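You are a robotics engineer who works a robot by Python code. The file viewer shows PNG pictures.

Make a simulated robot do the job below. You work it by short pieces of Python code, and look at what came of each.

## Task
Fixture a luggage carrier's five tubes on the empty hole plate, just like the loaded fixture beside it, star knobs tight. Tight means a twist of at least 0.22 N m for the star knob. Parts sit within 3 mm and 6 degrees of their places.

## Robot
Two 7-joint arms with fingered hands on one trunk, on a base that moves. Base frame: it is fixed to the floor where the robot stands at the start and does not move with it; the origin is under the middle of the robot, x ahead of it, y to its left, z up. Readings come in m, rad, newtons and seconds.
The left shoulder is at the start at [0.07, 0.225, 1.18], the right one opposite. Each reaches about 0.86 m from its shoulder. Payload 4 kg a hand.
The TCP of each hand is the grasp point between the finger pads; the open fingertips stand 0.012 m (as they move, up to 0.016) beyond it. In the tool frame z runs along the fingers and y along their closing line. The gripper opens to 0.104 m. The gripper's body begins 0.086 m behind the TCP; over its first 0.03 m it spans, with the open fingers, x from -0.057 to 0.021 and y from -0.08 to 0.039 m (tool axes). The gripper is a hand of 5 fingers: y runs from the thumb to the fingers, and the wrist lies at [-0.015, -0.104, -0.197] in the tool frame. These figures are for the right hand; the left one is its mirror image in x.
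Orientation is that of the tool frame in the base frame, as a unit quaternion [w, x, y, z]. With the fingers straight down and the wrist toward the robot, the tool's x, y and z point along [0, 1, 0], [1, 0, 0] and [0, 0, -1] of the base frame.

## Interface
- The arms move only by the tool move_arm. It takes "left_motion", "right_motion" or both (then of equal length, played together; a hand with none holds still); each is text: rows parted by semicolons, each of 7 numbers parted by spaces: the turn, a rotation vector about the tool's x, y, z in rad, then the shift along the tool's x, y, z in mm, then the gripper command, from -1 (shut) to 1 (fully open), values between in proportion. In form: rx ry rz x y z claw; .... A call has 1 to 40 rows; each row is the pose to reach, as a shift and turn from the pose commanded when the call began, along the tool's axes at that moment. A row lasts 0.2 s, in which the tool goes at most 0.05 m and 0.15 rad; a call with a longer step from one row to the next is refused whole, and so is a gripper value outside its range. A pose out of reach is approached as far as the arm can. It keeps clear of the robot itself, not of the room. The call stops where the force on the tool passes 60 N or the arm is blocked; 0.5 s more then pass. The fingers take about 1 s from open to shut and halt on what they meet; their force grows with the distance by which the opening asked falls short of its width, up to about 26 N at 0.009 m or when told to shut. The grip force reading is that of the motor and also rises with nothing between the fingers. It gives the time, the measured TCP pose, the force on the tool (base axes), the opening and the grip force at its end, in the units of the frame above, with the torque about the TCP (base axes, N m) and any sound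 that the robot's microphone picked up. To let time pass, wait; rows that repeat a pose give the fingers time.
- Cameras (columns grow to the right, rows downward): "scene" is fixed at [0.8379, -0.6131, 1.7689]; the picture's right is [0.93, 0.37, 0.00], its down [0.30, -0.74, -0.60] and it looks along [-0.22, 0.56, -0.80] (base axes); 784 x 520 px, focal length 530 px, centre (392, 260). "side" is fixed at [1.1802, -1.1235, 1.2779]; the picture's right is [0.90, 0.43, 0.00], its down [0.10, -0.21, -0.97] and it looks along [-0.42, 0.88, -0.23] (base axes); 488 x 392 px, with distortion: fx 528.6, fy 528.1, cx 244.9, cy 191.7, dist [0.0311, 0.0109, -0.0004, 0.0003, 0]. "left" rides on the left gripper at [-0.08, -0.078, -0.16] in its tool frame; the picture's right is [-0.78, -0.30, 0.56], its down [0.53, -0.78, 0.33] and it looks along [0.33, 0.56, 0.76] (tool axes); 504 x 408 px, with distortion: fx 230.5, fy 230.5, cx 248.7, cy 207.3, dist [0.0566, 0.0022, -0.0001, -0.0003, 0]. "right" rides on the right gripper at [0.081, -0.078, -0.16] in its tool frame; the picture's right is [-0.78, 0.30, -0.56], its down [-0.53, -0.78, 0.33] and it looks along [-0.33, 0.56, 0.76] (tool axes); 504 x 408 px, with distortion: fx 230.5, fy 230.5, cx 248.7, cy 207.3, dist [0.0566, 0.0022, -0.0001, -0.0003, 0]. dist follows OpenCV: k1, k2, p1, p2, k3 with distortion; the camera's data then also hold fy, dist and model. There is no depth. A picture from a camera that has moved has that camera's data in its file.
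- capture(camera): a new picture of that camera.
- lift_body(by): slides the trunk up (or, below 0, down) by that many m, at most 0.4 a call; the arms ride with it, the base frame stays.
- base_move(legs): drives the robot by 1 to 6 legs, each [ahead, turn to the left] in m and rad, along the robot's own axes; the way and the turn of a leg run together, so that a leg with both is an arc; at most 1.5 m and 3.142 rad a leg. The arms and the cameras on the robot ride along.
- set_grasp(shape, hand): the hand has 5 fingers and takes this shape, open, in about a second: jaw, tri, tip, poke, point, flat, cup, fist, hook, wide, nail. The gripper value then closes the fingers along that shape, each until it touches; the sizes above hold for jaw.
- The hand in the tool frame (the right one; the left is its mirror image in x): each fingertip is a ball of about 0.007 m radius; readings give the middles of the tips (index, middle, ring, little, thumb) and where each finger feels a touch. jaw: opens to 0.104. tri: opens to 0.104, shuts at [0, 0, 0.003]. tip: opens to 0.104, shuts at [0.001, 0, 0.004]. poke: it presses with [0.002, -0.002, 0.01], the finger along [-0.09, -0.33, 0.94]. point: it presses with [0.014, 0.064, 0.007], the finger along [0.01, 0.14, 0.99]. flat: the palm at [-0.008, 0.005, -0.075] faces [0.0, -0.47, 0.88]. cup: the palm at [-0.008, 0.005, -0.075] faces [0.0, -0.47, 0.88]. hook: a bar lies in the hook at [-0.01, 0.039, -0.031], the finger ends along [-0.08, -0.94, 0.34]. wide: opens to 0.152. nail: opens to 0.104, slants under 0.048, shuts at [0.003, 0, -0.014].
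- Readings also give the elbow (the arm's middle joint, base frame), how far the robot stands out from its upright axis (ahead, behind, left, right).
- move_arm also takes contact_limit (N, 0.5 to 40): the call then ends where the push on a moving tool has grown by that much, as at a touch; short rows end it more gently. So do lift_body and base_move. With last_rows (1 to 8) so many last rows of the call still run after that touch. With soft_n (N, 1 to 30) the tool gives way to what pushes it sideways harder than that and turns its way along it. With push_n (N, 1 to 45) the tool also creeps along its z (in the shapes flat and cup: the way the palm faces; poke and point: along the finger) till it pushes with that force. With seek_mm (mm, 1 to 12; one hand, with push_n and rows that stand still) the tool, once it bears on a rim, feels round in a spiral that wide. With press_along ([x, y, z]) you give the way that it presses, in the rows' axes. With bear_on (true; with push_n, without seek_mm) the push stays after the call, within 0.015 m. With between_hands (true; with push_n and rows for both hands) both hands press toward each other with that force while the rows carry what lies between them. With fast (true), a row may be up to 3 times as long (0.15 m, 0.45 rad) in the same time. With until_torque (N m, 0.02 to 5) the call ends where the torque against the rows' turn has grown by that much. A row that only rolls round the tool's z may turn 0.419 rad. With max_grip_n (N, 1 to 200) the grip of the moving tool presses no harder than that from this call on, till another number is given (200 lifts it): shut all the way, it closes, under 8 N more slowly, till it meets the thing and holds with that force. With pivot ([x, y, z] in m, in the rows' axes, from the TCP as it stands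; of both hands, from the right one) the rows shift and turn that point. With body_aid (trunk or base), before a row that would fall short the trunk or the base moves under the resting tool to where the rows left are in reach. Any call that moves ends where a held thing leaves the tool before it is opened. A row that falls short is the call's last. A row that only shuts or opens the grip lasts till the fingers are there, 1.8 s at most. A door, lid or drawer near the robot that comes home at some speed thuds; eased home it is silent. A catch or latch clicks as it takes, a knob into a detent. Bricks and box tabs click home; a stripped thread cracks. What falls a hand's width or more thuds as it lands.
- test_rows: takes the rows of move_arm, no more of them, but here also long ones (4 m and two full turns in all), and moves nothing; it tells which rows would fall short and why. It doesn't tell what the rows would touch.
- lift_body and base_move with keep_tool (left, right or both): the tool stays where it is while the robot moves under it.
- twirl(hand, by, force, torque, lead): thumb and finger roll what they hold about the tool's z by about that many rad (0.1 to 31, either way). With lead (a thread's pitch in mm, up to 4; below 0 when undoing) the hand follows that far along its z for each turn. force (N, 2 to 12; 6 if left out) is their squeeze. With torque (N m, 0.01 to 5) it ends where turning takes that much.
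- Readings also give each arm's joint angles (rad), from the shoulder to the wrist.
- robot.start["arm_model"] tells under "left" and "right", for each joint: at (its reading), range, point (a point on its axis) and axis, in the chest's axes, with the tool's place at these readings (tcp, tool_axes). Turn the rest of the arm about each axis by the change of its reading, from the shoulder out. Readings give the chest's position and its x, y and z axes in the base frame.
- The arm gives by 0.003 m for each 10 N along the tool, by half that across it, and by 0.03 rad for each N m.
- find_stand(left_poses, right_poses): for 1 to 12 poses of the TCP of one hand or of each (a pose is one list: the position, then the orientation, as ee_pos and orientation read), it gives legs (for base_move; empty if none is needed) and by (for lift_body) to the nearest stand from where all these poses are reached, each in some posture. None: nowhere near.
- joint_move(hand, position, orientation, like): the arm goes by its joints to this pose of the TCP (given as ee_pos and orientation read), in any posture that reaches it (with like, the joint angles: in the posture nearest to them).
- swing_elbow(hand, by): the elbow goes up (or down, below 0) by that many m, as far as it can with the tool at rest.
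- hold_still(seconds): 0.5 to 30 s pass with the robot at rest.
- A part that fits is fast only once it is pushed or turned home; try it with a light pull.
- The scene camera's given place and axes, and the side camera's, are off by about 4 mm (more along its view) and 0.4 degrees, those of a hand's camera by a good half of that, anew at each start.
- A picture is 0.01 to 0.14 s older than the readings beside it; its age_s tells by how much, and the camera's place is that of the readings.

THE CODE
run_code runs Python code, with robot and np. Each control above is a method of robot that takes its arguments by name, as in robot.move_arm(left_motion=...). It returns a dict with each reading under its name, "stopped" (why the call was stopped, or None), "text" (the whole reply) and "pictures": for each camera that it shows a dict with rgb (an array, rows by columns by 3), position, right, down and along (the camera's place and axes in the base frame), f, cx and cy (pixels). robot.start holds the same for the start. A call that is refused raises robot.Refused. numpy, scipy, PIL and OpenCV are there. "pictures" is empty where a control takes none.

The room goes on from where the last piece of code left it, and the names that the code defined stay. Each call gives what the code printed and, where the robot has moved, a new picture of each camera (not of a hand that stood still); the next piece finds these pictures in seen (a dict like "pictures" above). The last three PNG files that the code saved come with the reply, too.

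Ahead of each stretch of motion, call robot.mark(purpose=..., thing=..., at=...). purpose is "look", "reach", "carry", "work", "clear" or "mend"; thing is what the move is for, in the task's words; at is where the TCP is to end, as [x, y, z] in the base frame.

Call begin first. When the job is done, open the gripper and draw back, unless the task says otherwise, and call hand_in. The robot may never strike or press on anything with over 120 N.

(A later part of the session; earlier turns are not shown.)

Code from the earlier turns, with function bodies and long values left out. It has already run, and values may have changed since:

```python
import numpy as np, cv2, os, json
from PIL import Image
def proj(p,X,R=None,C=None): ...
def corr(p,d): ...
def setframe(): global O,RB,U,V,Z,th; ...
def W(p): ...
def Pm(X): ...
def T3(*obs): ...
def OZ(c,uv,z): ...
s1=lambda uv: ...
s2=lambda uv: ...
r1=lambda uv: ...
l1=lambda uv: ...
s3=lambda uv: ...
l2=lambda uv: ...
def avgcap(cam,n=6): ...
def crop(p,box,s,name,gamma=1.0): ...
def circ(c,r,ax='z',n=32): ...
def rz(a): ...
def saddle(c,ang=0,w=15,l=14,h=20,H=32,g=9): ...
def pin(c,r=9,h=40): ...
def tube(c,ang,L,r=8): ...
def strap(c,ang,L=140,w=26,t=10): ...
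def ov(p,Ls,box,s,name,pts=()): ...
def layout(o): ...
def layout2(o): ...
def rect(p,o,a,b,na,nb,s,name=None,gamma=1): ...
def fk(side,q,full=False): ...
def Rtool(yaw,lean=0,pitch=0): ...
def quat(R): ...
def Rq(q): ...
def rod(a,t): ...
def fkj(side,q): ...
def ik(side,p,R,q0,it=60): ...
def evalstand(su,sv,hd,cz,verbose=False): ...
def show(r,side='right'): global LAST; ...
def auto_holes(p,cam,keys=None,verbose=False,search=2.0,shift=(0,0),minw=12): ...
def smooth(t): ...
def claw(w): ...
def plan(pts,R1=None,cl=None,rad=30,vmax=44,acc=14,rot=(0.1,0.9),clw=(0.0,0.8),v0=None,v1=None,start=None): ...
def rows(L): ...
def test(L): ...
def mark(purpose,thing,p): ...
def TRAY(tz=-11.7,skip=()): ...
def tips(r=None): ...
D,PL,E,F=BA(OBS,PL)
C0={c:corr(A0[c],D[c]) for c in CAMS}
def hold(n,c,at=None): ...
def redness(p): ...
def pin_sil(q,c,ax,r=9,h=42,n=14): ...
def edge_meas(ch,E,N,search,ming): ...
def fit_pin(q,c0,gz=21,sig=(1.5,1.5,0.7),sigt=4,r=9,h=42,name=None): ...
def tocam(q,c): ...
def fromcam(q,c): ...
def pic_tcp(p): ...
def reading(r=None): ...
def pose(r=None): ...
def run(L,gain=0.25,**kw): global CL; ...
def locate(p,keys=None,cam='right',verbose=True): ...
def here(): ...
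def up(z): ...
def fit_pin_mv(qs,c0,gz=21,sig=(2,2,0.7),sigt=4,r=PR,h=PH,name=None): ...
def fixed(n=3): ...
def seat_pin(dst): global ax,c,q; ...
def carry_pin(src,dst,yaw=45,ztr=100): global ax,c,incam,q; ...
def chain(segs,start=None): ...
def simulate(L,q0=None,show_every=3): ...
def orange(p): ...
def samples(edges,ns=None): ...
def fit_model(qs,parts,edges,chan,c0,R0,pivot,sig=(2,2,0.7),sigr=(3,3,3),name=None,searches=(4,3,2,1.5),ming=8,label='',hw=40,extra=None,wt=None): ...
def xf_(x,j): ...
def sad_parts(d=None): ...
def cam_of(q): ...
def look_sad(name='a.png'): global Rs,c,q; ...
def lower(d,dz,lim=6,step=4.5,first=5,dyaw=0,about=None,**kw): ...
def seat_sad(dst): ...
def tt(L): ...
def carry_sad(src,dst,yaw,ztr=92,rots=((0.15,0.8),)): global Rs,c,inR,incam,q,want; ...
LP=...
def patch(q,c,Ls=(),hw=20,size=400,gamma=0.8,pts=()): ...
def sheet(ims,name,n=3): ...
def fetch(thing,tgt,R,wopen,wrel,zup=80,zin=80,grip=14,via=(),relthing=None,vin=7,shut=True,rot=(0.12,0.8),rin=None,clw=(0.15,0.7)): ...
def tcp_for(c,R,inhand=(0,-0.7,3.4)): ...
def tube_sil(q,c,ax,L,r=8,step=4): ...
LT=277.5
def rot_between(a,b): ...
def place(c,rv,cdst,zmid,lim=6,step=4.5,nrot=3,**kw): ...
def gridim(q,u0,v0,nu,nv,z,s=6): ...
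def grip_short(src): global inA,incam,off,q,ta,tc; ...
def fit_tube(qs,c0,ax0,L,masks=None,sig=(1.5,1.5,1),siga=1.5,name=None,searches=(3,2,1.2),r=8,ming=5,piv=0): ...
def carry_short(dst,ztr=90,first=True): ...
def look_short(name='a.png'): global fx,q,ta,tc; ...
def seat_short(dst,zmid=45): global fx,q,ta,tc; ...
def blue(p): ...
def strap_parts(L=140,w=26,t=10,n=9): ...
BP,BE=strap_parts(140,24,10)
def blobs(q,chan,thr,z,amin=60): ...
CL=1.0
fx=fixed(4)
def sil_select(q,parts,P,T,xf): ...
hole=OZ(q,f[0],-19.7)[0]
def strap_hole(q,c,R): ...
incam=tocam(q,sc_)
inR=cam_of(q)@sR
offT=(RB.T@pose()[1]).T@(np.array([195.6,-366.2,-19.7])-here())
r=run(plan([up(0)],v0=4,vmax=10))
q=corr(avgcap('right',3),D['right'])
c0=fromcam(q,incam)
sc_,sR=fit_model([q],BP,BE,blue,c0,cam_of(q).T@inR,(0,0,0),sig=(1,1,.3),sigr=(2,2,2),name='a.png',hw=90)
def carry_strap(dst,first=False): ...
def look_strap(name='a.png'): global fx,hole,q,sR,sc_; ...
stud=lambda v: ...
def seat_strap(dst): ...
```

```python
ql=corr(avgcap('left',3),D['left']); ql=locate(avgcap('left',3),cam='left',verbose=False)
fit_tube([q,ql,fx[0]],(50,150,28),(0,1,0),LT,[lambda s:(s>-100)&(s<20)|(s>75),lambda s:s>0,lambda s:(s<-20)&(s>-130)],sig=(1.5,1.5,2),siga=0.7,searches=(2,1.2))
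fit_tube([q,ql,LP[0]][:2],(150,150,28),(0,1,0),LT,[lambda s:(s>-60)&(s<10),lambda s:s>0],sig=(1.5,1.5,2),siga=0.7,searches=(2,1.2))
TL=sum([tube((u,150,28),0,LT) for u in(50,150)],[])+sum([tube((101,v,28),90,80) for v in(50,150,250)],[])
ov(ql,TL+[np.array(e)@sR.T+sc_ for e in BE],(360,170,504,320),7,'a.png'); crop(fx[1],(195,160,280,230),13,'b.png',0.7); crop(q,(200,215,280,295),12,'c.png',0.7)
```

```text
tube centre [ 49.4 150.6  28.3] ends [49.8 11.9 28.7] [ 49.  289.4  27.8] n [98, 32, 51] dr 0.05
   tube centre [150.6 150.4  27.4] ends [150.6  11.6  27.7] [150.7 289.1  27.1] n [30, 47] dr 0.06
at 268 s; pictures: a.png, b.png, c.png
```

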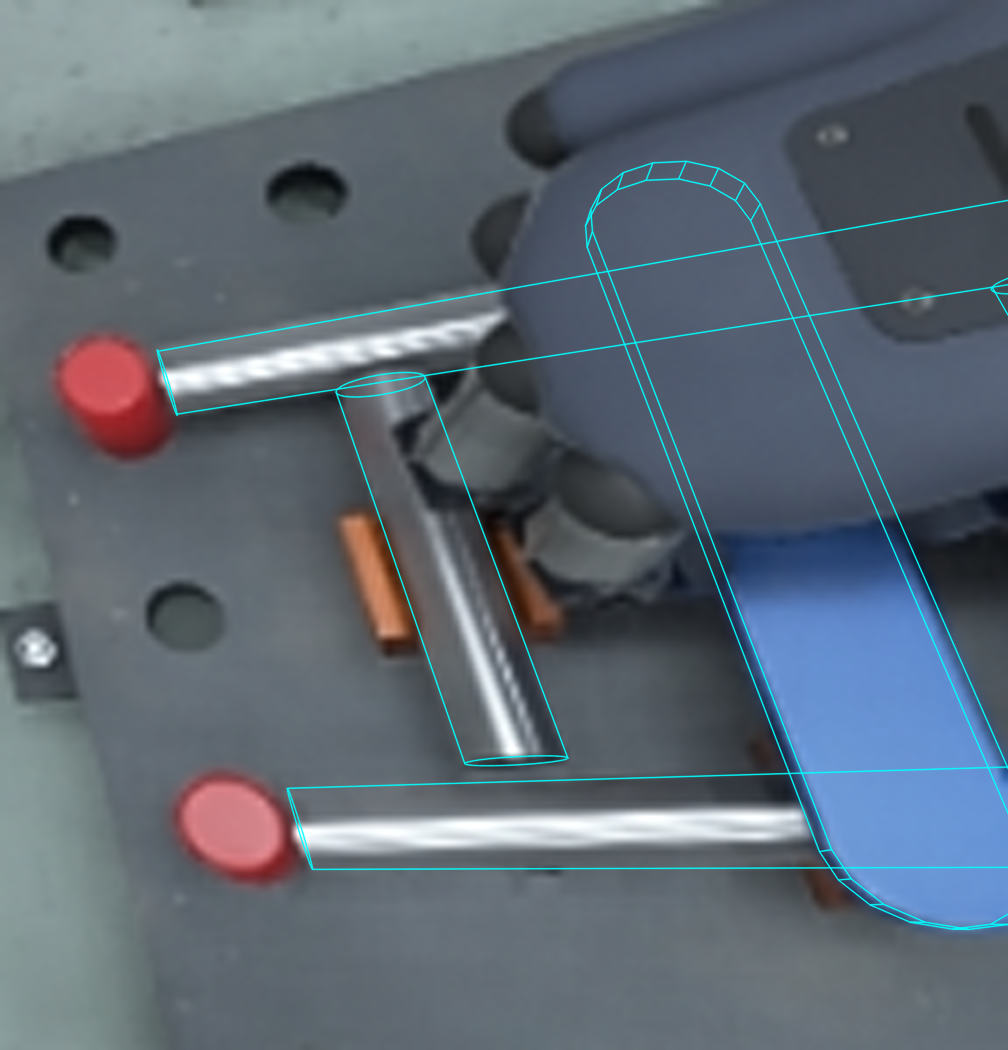

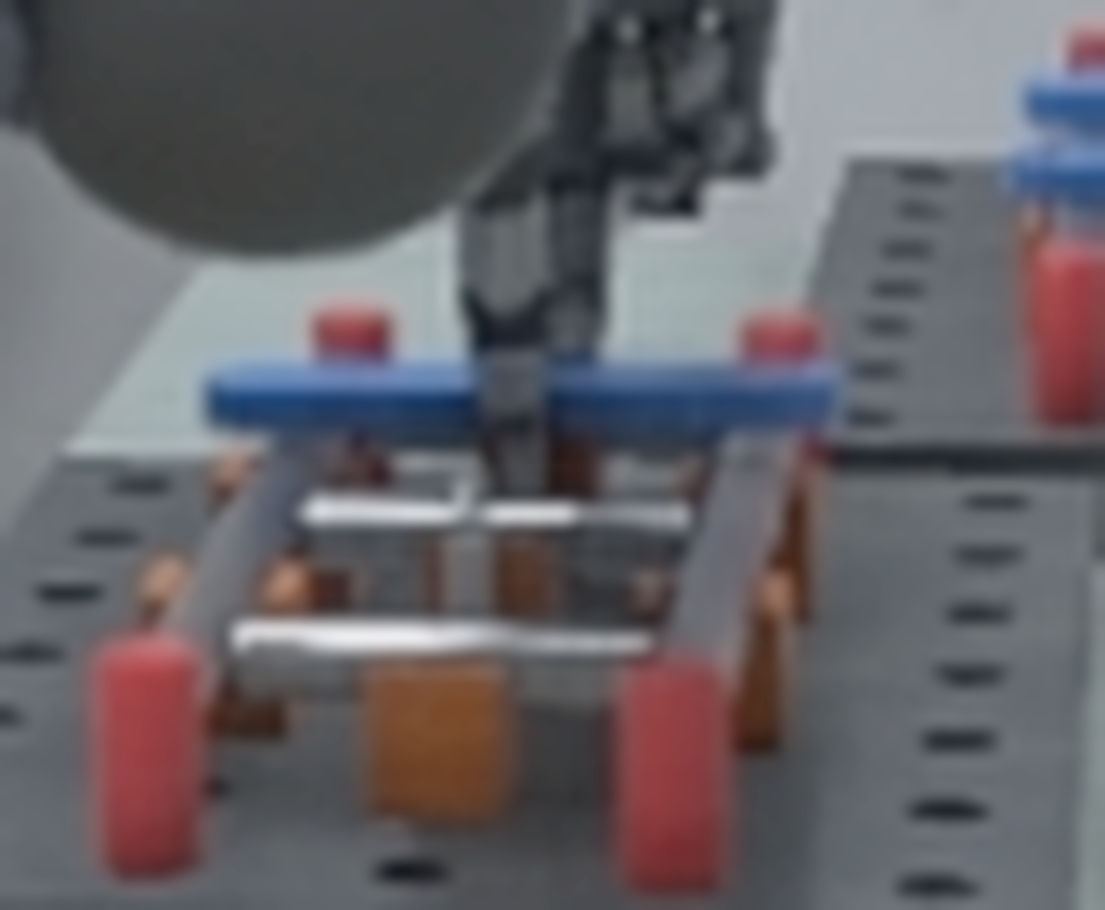

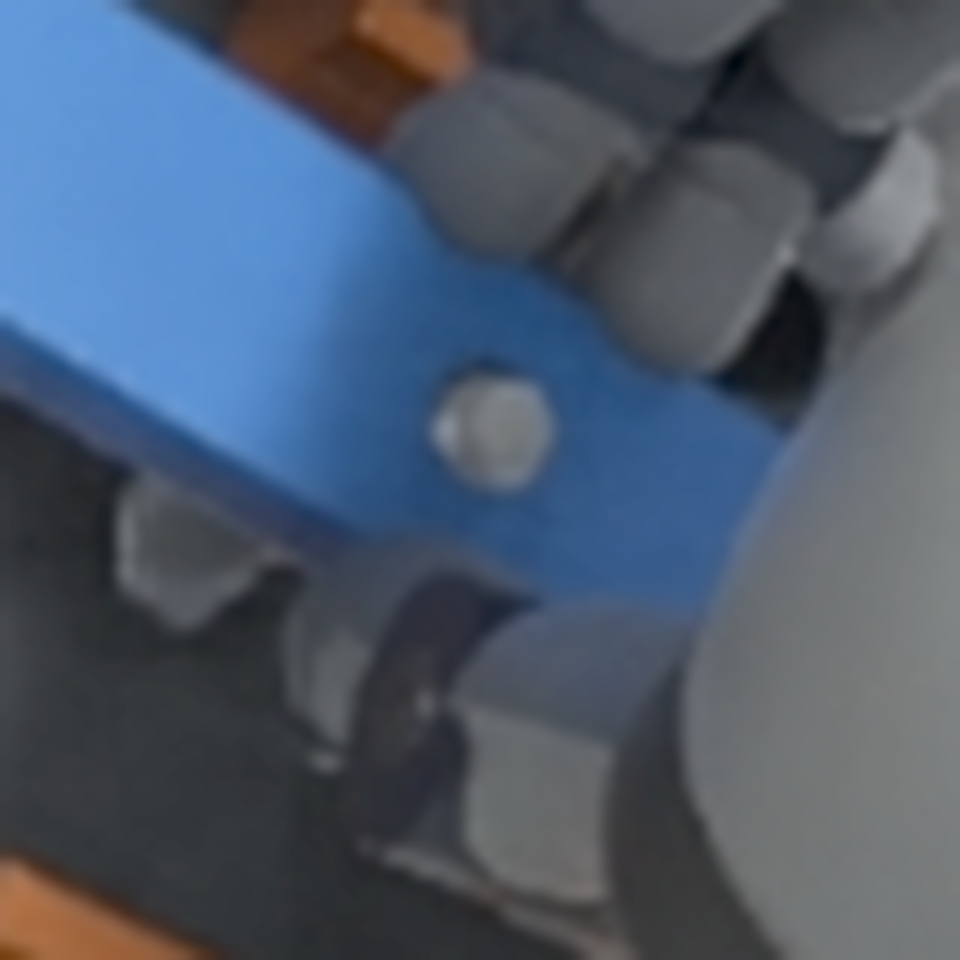

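```python
rv=rot_between(sR[:,2],np.array([0,0,1.]))*[0.3,0.7,0]+[0,0,np.radians(1.3)]
r=place(sc_,rv,(100,200,45.2),50.8,lim=7,nrot=1,step=1.9); print(r.get('right_touch'))
look_strap('b.png'); crop(q,(200,215,280,295),12,'c.png',0.7)
```

```text
t 269.1 stop: None | P [101.1 201.8  48.5] yaw 90.9 z-axis [-0.5 -0.1] | F [-1.1  0.3  0. ] M [-0.02  0.02 -0.03] | open 0.0184 grip 12.0 | q [1.077, 0.483, -1.281, 1.817, 1.166, -1.068, -0.002]
   read-cmd [ 0.9 -0.   0.3] [-0.1  -0.15  0.27]
[[0.0092, 0.0111, 0.0044], [-0.0096, 0.011, 0.0032], None, None, [0.0013, -0.013, 0.0029]]
   holes 6 rms 0.05 pic tcp [102.6 200.2  50. ] -> [102.4 199.5  49.6]
   predicted [100.2 200.6  46.3]
   fit  [ 99.7 199.7  47.3] tilt [0.4 0.5] yaw -0.4 n [76, 119] bias [-0.15 -0.14]
   hole [ 99.3 199.2  47.3] [1.27 0.45 9.98]
at 269 s; pictures: scene, right, side, b.png, c.png
```

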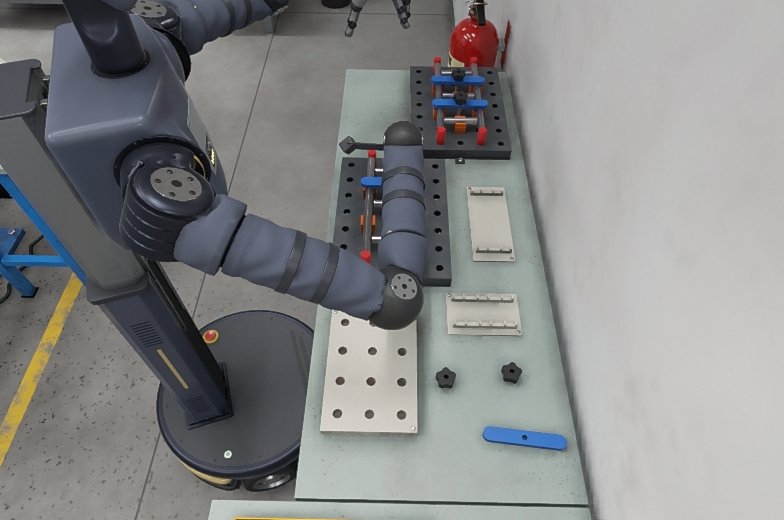

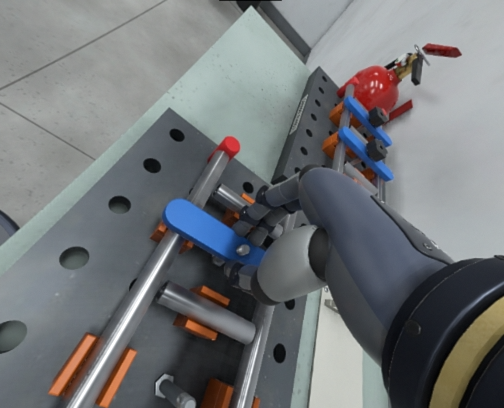

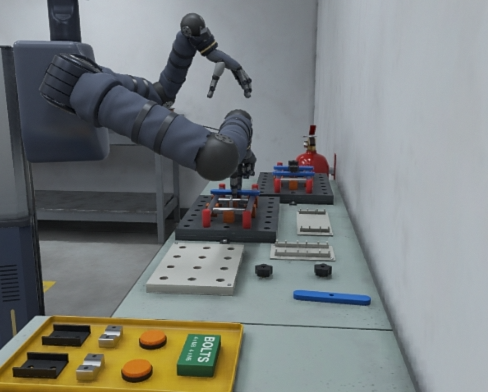

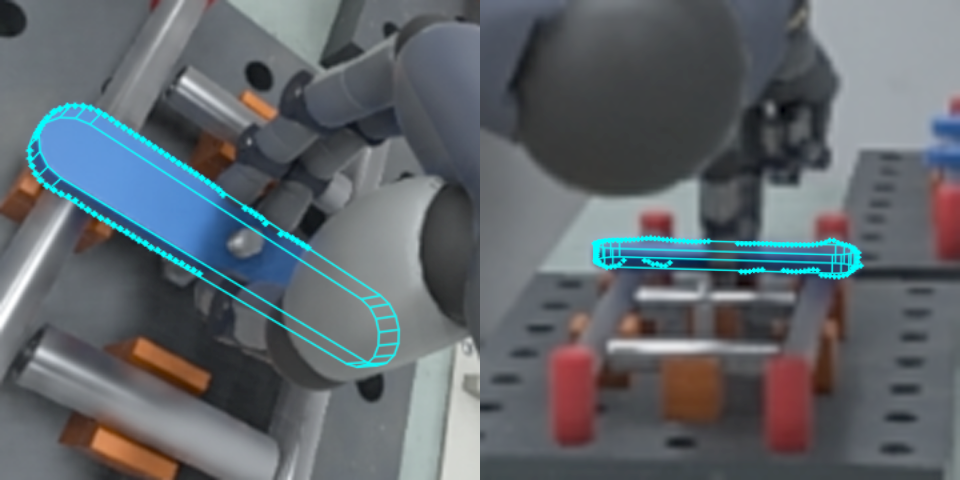

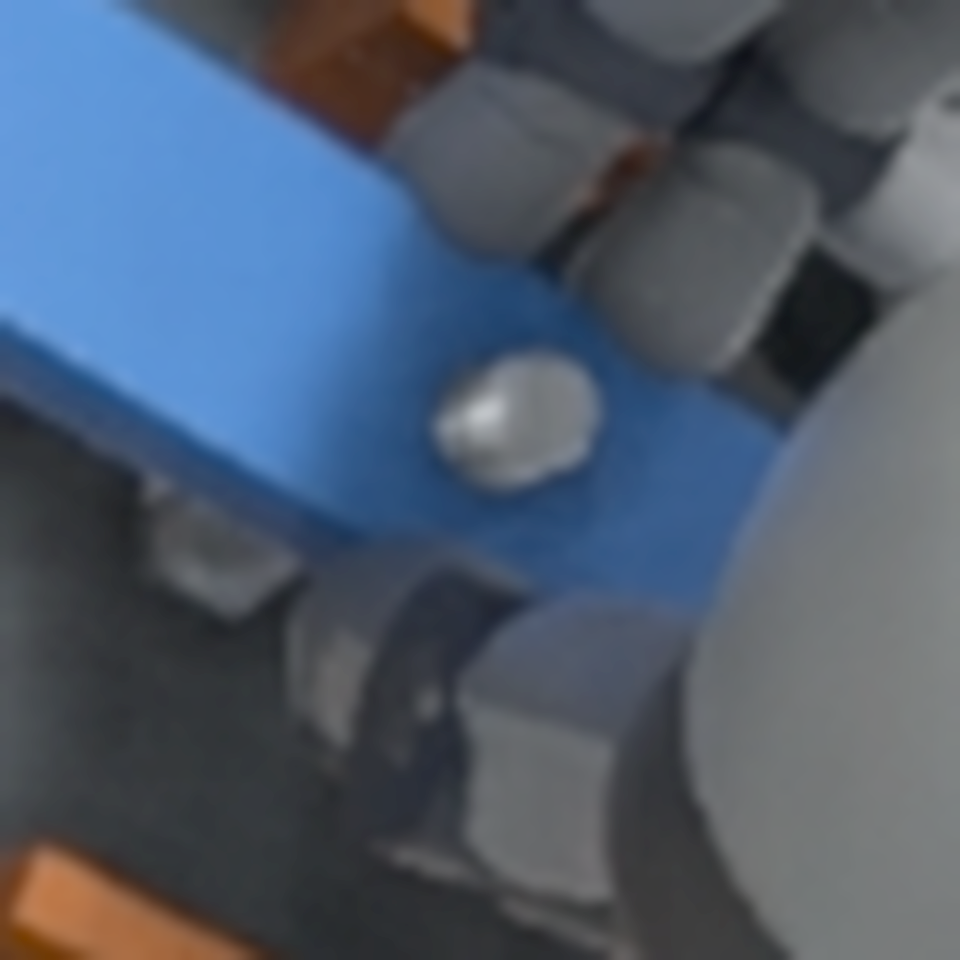

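```python
fetch('blue strap on the bench',(333.3,-336,-1),84.1,36,34,relthing='blue strap',zup=92,zin=70,grip=12,rin=50,shut=False)
q=corr(avgcap('right',3),D['right']); fx=fixed(4)
sc2,sR2=fit_model([fx[1]],BP,BE,blue,(333.5,-336,-19.7),rz(-5.9),(0,0,0),sig=(8,8,.1),sigr=(.2,.2,5),searches=(1.5,)*4)
sc_,sR=fit_model([q],BP,BE,blue,sc2,sR2,(0,0,0),sig=(4,4,.1),sigr=(.2,.2,3),name='a.png',hw=90,searches=(6,4,3,2,1.5))
hole,f=strap_hole(q,sc_,sR); d=hole-pic_tcp(q)+[2.1,-1.1,0]; print(hole,d)
fit_model([fx[0]],BP,BE,blue,(100,200,46),np.eye(3),(0,0,0),sig=(1,1,1),sigr=(.3,.3,3),searches=(1.5,)*3,name='b.png',hw=90)
```

```text
t 270.6 stop: None | P [ 99.6 202.2  47.7] yaw 90.9 z-axis [-0.5 -0.1] | F [-0.1  0.1  0.2] M [-0.04  0.    0.01] | open 0.0328 grip 0.1 | q [1.075, 0.482, -1.283, 1.815, 1.166, -1.066, -0.003]
   read-cmd [-0.8  0.4 -0.6] [-0.07 -0.11  0.2 ]
t 275.0 stop: None | P [ 333.6 -337.2   -1.2] yaw 84.3 z-axis [-0.  -0.1] | F [-0.5 -0.  -0.5] M [ 0.   -0.04  0.01] | open 0.0333 grip 0.1 | q [0.932, 1.068, -0.92, 0.688, 1.979, -1.438, -1.689]
   read-cmd [ 0.3 -1.2 -0.2] [ 0.11  0.01 -0.15]
   touch None [[0.0091, 0.025, 0.004], [-0.0077, 0.0248, 0.0038], [-0.0253, -0.0074, -0.0553], [-0.0353, -0.0086, -0.0619], [-0.0002, -0.0262, 0.003]]
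   fit  [ 333.  -336.5  -19.7] tilt [-0. -0.] yaw -6.1 n [134] bias [-0.38]
   fit  [ 335.9 -333.7  -19.7] tilt [-0. -0.] yaw -3.8 n [6] bias [-0.01]
[ 335.2 -336.3  -19.7] [ -0.5216   1.262  -18.4561]
   fit  [ 99.7 200.9  46.2] tilt [-0. -0.] yaw -0.7 n [101] bias [-0.17]
at 275 s; pictures: scene, right, side, a.png, b.png
```

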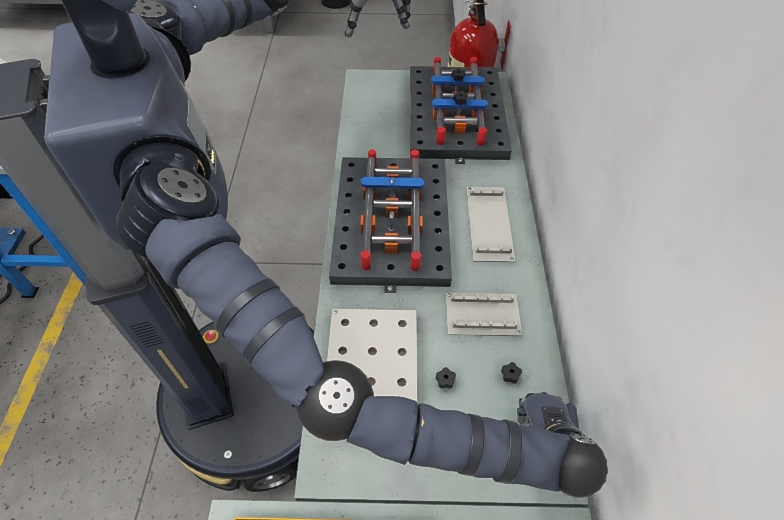

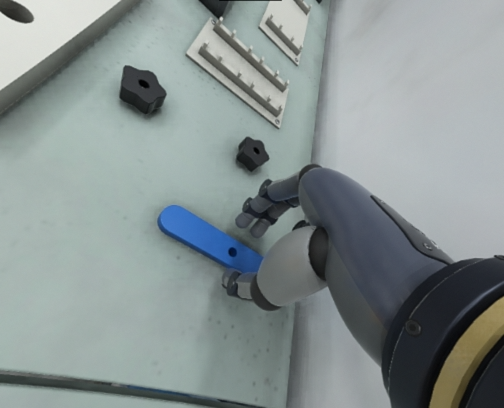

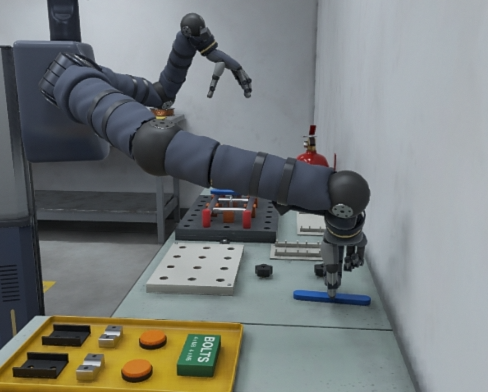

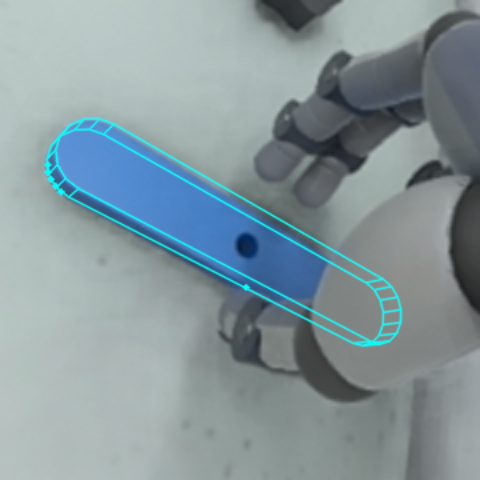

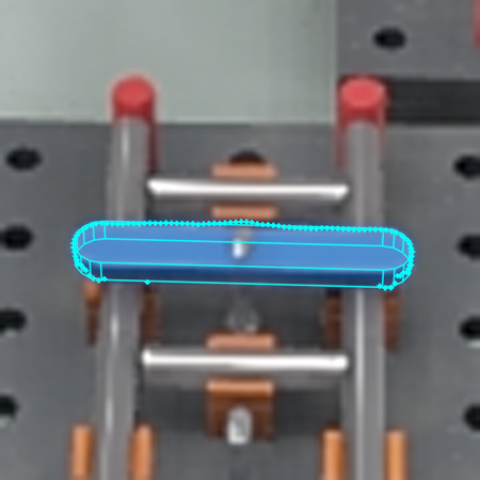

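```python
sc_,sR=fit_model([q],BP,BE,blue,hole,rz(-5.9),(0,0,0),sig=(1,1,.1),sigr=(.2,.2,2),searches=(2,1.5,1.5))
h=here(); p0,R0=pose(); L=[]
for k,z in enumerate([-4,-8,-12,-15,-17,-18.5,-20]):
    f_=min(1,(k+1)/2); L.append((W([h[0]+d[0]*f_,h[1]+d[1]*f_,z]),R0,CL))
r=run(L,contact_limit=2.5); print(r.get('right_touch'))
assert here()[2]<-16.3
at=(W(here()+[0,0,-0.5]),pose()[1])
r=run(hold(1,CL,at)+hold(4,-1,at),max_grip_n=12,gain=0.2); print(r.get('right_touch'),r['right_fingertips'])
q=corr(avgcap('right',3),D['right'])
sc_,sR=fit_model([q],BP,BE,blue,sc_,sR,(0,0,0),sig=(3,3,.1),sigr=(1,.2,3),searches=(3,2,1.5),name='a.png',hw=90)
print(strap_hole(q,sc_,sR),pic_tcp(q))
```

```text
fit  [ 335.6 -336.1  -19.7] tilt [-0.1  0. ] yaw -5.8 n [83] bias [-0.35]
t 276.9 stop: stopped in row 7 (right hand): the force on the tool changed by as much as was asked; the commanded pose now lies on the row's line, as far along as the tool got | P [ 333.5 -335.6  -18.1] yaw 84.4 z-axis [-0.  -0.1] | F [ 1.1 -0.2  0.5] M [0.02 0.02 0.02] | open 0.0374 grip 0.0 | q [0.911, 1.045, -0.913, 0.658, 1.977, -1.424, -1.716]
None
t 278.8 stop: None | P [ 333.2 -335.6  -18.1] yaw 84.4 z-axis [-0.  -0.1] | F [-0.1  0.5  0.8] M [ 0.   -0.02  0.02] | open 0.0177 grip 12.5 | q [0.911, 1.044, -0.913, 0.656, 1.977, -1.424, -1.716]
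   read-cmd [-0.3  0.   0.5] [ 0.1   0.01 -0.26]
[[0.0082, 0.0109, 0.005], [-0.009, 0.0098, 0.0039], None, None, [0.0006, -0.0131, 0.0036]] [[0.0081, 0.015, 0.003], [-0.0095, 0.0155, 0.0041], [-0.0249, -0.007, -0.0611], [-0.0358, -0.0068, -0.0676], [-0.0005, -0.0193, 0.0025]]
   fit  [ 334.4 -335.   -19.7] tilt [-0.1  0.5] yaw -5.7 n [78] bias [-0.21]
(array([ 334.4, -335.2,  -19.7]), (array([241.9618, 250.9453]), np.float64(-0.14569079113272376), np.float64(0.07747562812540627), np.float64(27.21112851281079))) [ 335.2368 -335.9333  -15.7823]
at 279 s; pictures: scene, right, side, a.png
```

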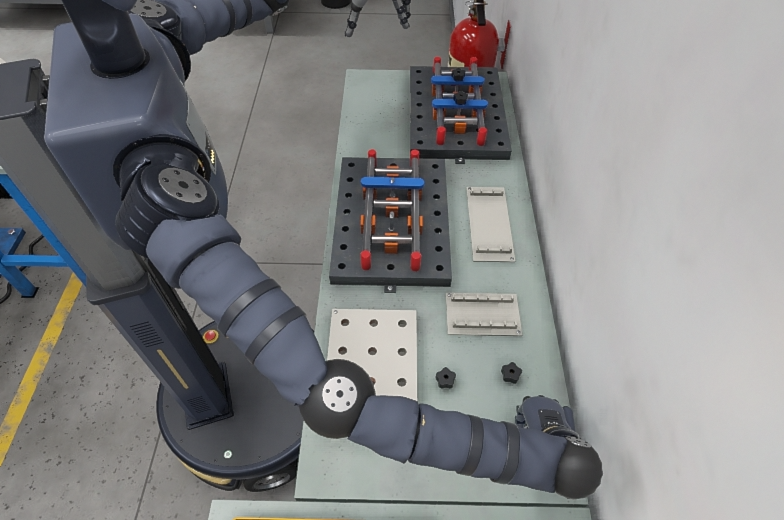

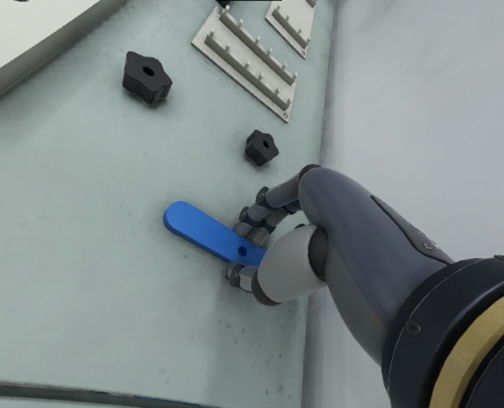

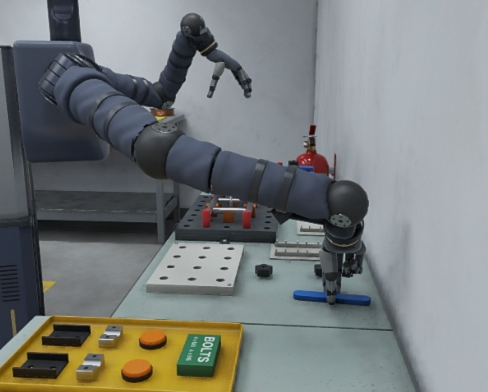

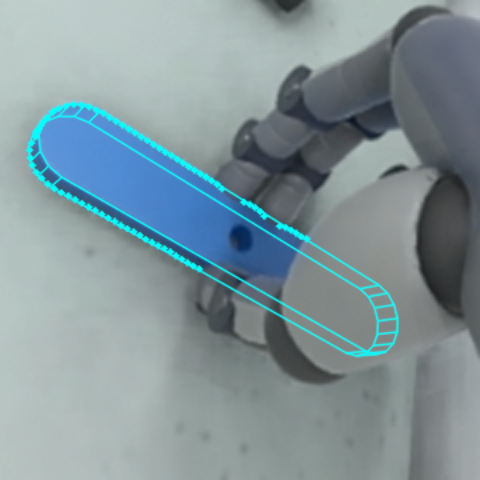

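```python
sc_,sR=fit_model([q],BP,BE,blue,sc_+[0.3,0.3,0.6],sR,(0,0,0),sig=(3,3,.1),sigr=(1,.2,3),searches=(2,1.5))
incam=tocam(q,sc_); inR=cam_of(q)@sR; offT=np.array([0,0.3,1.0])
mark('carry','blue strap onto the near stud',(100,100,48))
carry_strap((100,100),first=True)
stud=lambda v:[circ((100,v,54),3.2),circ((100,v,46),4),circ((100,v,3),7)]
sheet([patch(q,(100,100,45),stud(100),30,600),patch(q,(100,200,50),stud(200),25,600),patch(fx[1],(100,100,55),stud(100)+[np.array(e)@sR.T+sc_ for e in BE],30,600)],'b.png')
```

```text
fit  [ 334.2 -335.2  -19.1] tilt [-0.1  0.9] yaw -5.8 n [77] bias [-0.26]
t 283.6 stop: None | P [100.5  98.5  70.6] yaw 90.1 z-axis [-0.  -0.1] | F [ 0.5  0.2 -2.7] M [ 0.01  0.02 -0.03] | open 0.0174 grip 11.8 | q [0.976, 0.78, -1.131, 2.073, 1.248, -1.117, -0.072]
   read-cmd [ 0.5 -1.2  2.1] [ 0.11  0.02 -0.05]
[[0.0095, 0.0098, 0.0046], [-0.0087, 0.0098, 0.0038], None, None, [0.0006, -0.0137, 0.0027]]
   holes 8 rms 0.06 pic tcp [103.   98.4  70.1] -> [102.2  97.4  70.1]
   predicted [101.2  98.1  66.8]
   fit  [100.8  95.4  68.7] tilt [ -0.1 -10.8] yaw -0.3 n [78, 126] bias [-0.03 -0.25]
   hole [99.9 96.6 68.7] [-0.34  0.11 23.99]
at 284 s; pictures: scene, right, side, a.png, b.png
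```

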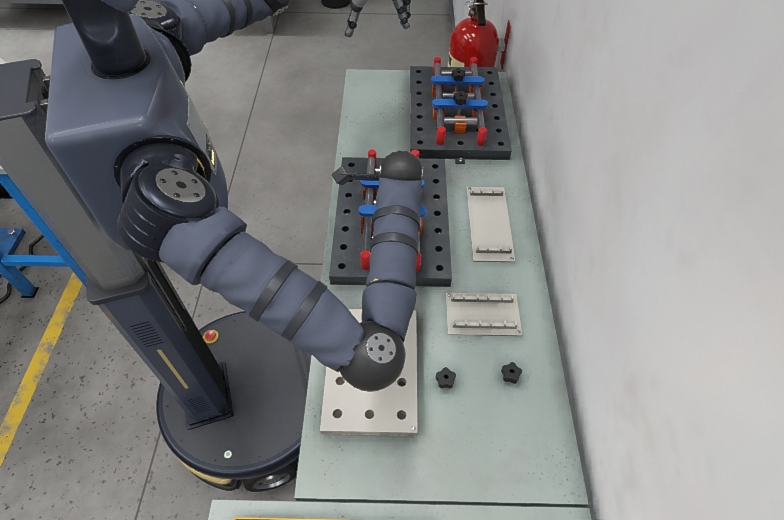

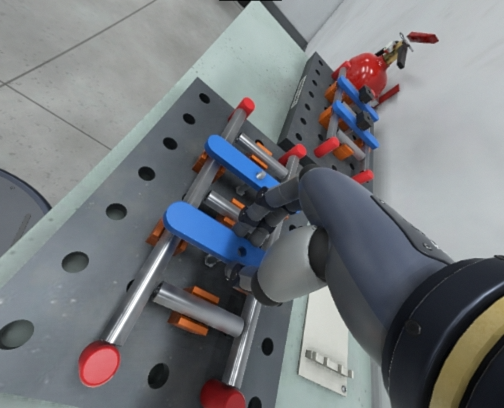

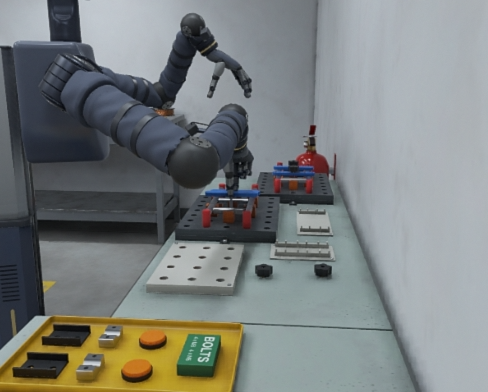

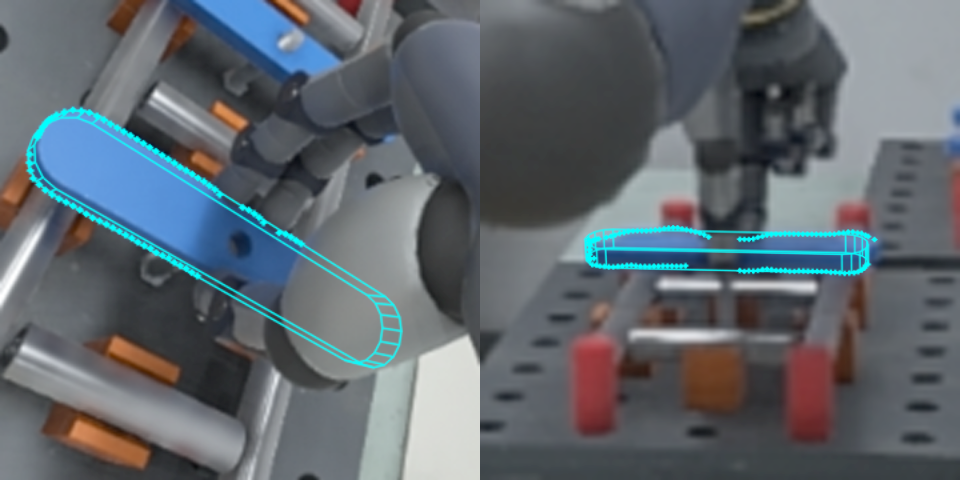

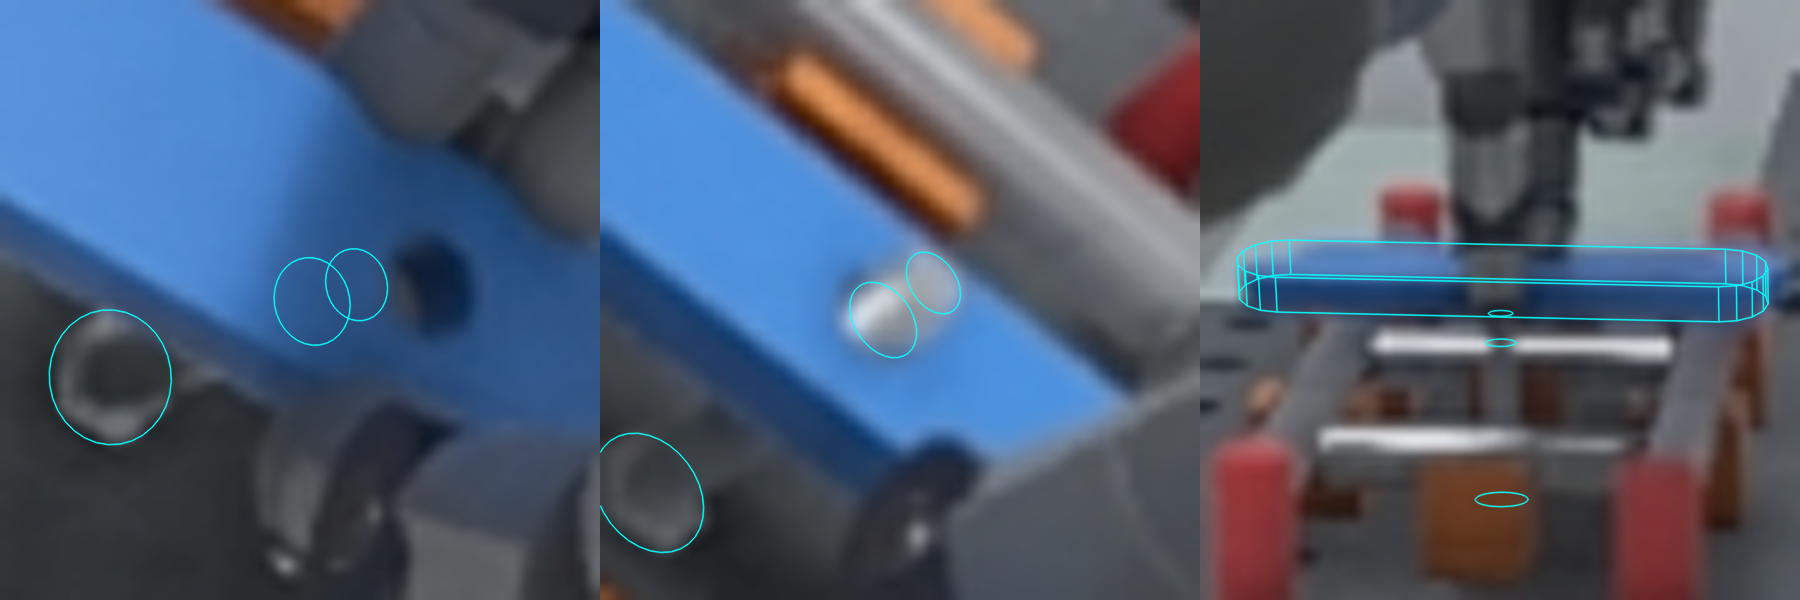

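```python
def look_strap(name='a.png'):
    global q,sc_,sR,hole
    q=locate(avgcap('right',4)); c0=fromcam(q,incam); print('   predicted',c0.round(1))
    sc_,sR=fit_model([q],BP,BE,blue,c0,cam_of(q).T@inR,(0,0,0),sig=(1,1,.15),sigr=(0.5,0.7,2),name=name,hw=90,searches=(3,2,1.5))
    hole,f=strap_hole(q,sc_,sR); print('   hole',hole,np.round(f[1:],2))
look_strap()
```

```text
holes 8 rms 0.06 pic tcp [103.   98.4  70.1] -> [102.2  97.4  70.2]
   predicted [101.2  98.1  66.8]
   fit  [101.2  97.6  66.8] tilt [0.1 0.9] yaw -0.1 n [77] bias [-0.05]
   hole [100.9  97.5  66.8] [-0.23  0.11 23.86]
at 284 s; pictures: a.png
```

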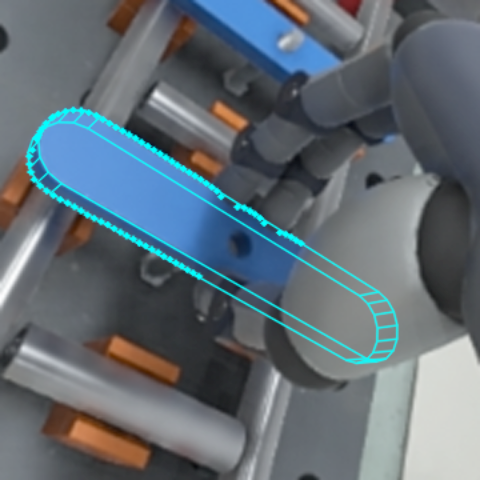

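```python
c=(sc_+hole)/2
r=place(c,np.zeros(3),(100,99.4,45.2),c[2]-0.7,lim=7,nrot=2,step=3.0); print(r.get('right_touch'))
look_strap('b.png'); crop(q,(200,215,280,295),12,'c.png',0.7)
```

```text
t 285.7 stop: None | P [ 98.6 100.7  49.6] yaw 90.1 z-axis [-0.1  0. ] | F [-0.2 -1.2  0. ] M [0.02 0.02 0.02] | open 0.0167 grip 11.9 | q [0.937, 0.773, -1.152, 2.054, 1.21, -1.082, -0.086]
   read-cmd [-0.5 -0.5  2.2] [-0.05  0.11 -0.04]
[[0.0089, 0.0099, 0.0053], [-0.0091, 0.0105, 0.0043], None, None, [0.0006, -0.0137, 0.0019]]
   holes 9 rms 0.05 pic tcp [101.8 100.8  49.6] -> [101.1  99.5  49.9]
   predicted [100.  100.1  46.5]
   fit  [100.4  99.6  46.5] tilt [-0.5  0.9] yaw 1.0 n [73] bias [-0.04]
   hole [99.7 99.5 46.5] [ 1.22  0.35 11.35]
at 286 s; pictures: scene, right, side, b.png, c.png
```

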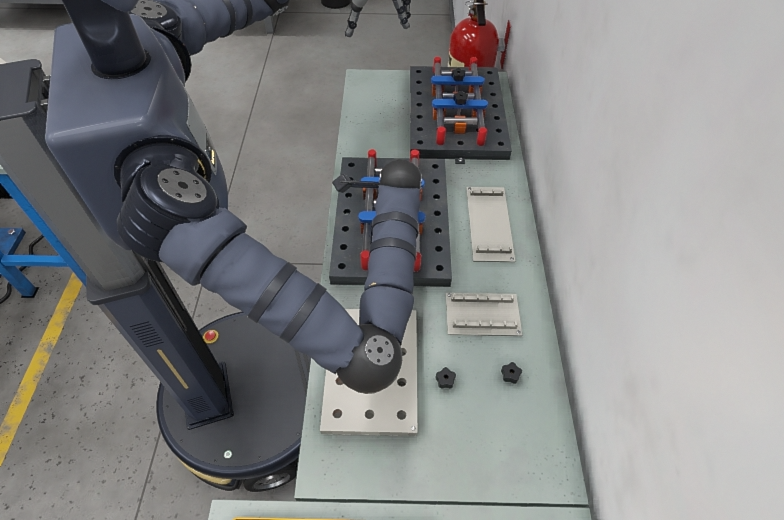

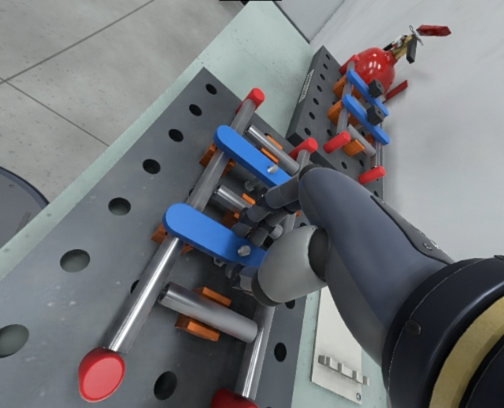

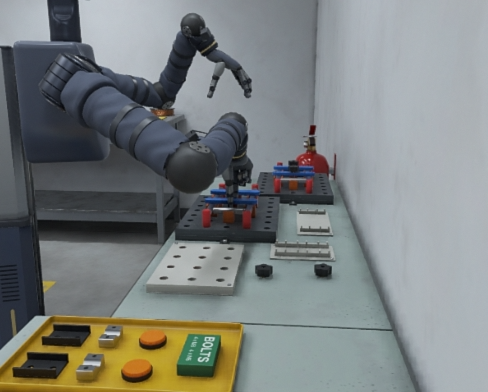

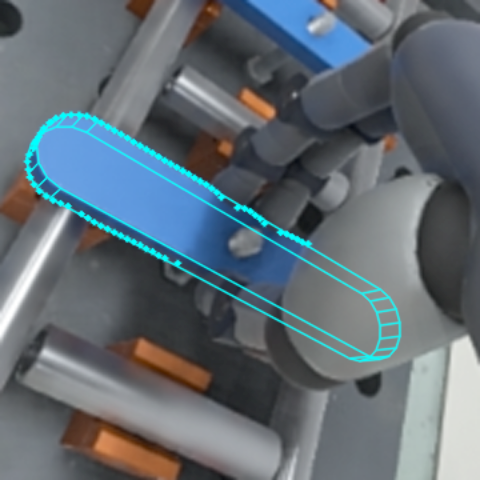

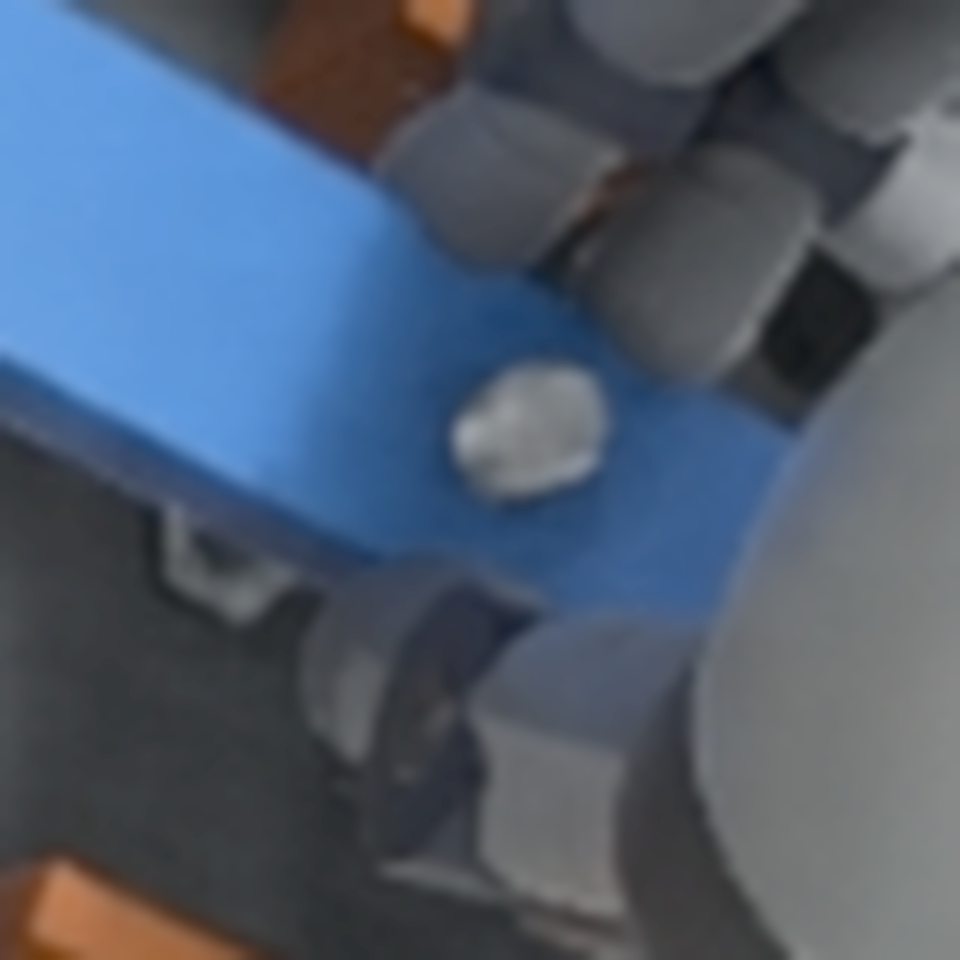

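```python
import glob
js=sorted(glob.glob('pics/*_right.json')); print(len(js)); print(open(js[-1]).read())
def load(j):
    d=json.load(open(j)); d['rgb']=np.array(Image.open(j[:-5]+'.png').convert('RGB'))
    for k in('position','right','down','along','dist'):
        if k in d: d[k]=np.array(d[k])
    return d
ALL=[load(j) for j in js]; groups=[]
for p_ in ALL:
    if groups and np.linalg.norm(groups[-1][0]['position']-p_['position'])<1e-5: groups[-1].append(p_)
    else: groups.append([p_])
AV=[]
for g_ in groups:
    x=dict(g_[0]); x['rgb']=np.mean([y['rgb'].astype(float) for y in g_],0).round().astype(np.uint8); AV.append(corr(x,D['right']))
K1=np.array([204.2,-233.5,-9.3]); K2=np.array([323.5,-220.6,-9.3])
for i,x in enumerate(AV):
    t_=pic_tcp(x)
    if t_[1]<-100: print(i,t_.round(),proj(x,W(K1))[0].round(),proj(x,W(K2))[0].round(),np.linalg.norm(W(K1)-x['position']).round(2),np.linalg.norm(W(K2)-x['position']).round(2))
```

```text
284
{"position": [0.5158, -0.0183, 1.0983], "right": [0.6224, 0.5511, 0.5557], "down": [0.7741, -0.5385, -0.3329], "along": [0.1157, 0.6374, -0.7618], "f": 230.5, "cx": 248.7, "cy": 207.3, "fy": 230.5, "dist": [0.0566, 0.0022, -0.0001, -0.0003, 0], "model": "radial", "age_s": 0.095}
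0 [-121. -154.  227.] [220. 137.] [218.  97.] 0.57 0.65
1 [-122. -155.  226.] [220. 136.] [218.  96.] 0.57 0.65
4 [ 127. -127.   53.] [298. 331.] [345. 281.] 0.31 0.39
5 [ 126. -125.   13.] [327. 336.] [372. 281.] 0.29 0.37
6 [ 126. -125.   12.] [327. 336.] [372. 281.] 0.29 0.37
9 [ 124. -190.   12.] [304. 272.] [352. 234.] 0.27 0.36
12 [ 124. -247.   12.] [260. 192.] [289. 135.] 0.26 0.35
15 [ 125. -308.   14.] [218. 152.] [258. 100.] 0.25 0.35
18 [  74. -126.    5.] [326. 462.] [415. 473.] 0.28 0.38
21 [  73. -184.    6.] [330. 369.] [405. 392.] 0.28 0.38
24 [  16. -125.    5.] [374. 482.] [450. 490.] 0.32 0.43
27 [  18. -185.    7.] [368. 387.] [434. 407.] 0.32 0.43
30 [  71. -247.    7.] [335. 301.] [399. 330.] 0.29 0.39
33 [  17. -247.    7.] [366. 321.] [424. 347.] 0.34 0.44
36 [  17. -305.    7.] [367. 273.] [418. 301.] 0.35 0.46
47 [ 333. -113.   -2.] [321. 516.] [324. 314.] 0.27 0.26
48 [ 332. -113.   35.] [283. 479.] [297. 312.] 0.29 0.29
51 [ 283. -112.   -0.] [325. 411.] [328. 267.] 0.26 0.28
54 [ 237. -112.   -2.] [332. 347.] [333. 233.] 0.27 0.3
57 [ 122. -379.   20.] [310. 190.] [364. 225.] 0.34 0.42
58 [ 201. -369.   -3.] [278. 152.] [344. 198.] 0.28 0.35
59 [ 199. -368.  -16.] [287. 148.] [353. 196.] 0.28 0.34
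60 [ 198. -368.  -16.] [287. 149.] [354. 197.] 0.28 0.34
61 [ 198. -368.  -16.] [287. 148.] [353. 196.] 0.28 0.34
62 [ 198. -369.   12.] [272. 160.] [336. 203.] 0.29 0.36
63 [ 198. -369.   12.] [272. 160.] [336. 203.] 0.29 0.36
64 [ 198. -367.  -16.] [277. 139.] [346. 181.] 0.27 0.34
65 [ 198. -367.  -16.] [277. 139.] [346. 181.] 0.27 0.34
66 [ 198. -368.    2.] [267. 148.] [334. 186.] 0.28 0.35
70 [ 338. -339.   -1.] [141.  81.] [255. 149.] 0.25 0.26
71 [ 335. -336.  -16.] [146.  71.] [264. 145.] 0.24 0.25
at 286 s; pictures: none, as the robot has not moved
```

```python
sheet([patch(AV[i],K1+[0,0,-6],[],32,400,0.5) for i in(70,71,5)]+[patch(AV[i],K2+[0,0,-6],[],26,400,0.5) for i in(70,47,48)]+[patch(C0['side'],K1+[0,0,-8],[],16,400,0.5),patch(C0['side'],K2+[0,0,-8],[],16,400,0.5),patch(LP[9],(265,485,60),[],18,400,0.5)],'a.png')
ims=[]
for K in(K1,K2):
    for x in(C0['scene'],AV[70],AV[5] if K is K1 else AV[47]):
        f=None
        im=rect(x,K+[-25,25,0],(1,0,0),(0,-1,0),50,50,8,gamma=0.5).copy()
        for r_ in(15,17,19): cv2.circle(im,(200,200),r_*8,(0,255,255),1)
        ims.append(im)
sheet(ims,'b.png')
```

```text
at 286 s; pictures: a.png, b.png
```

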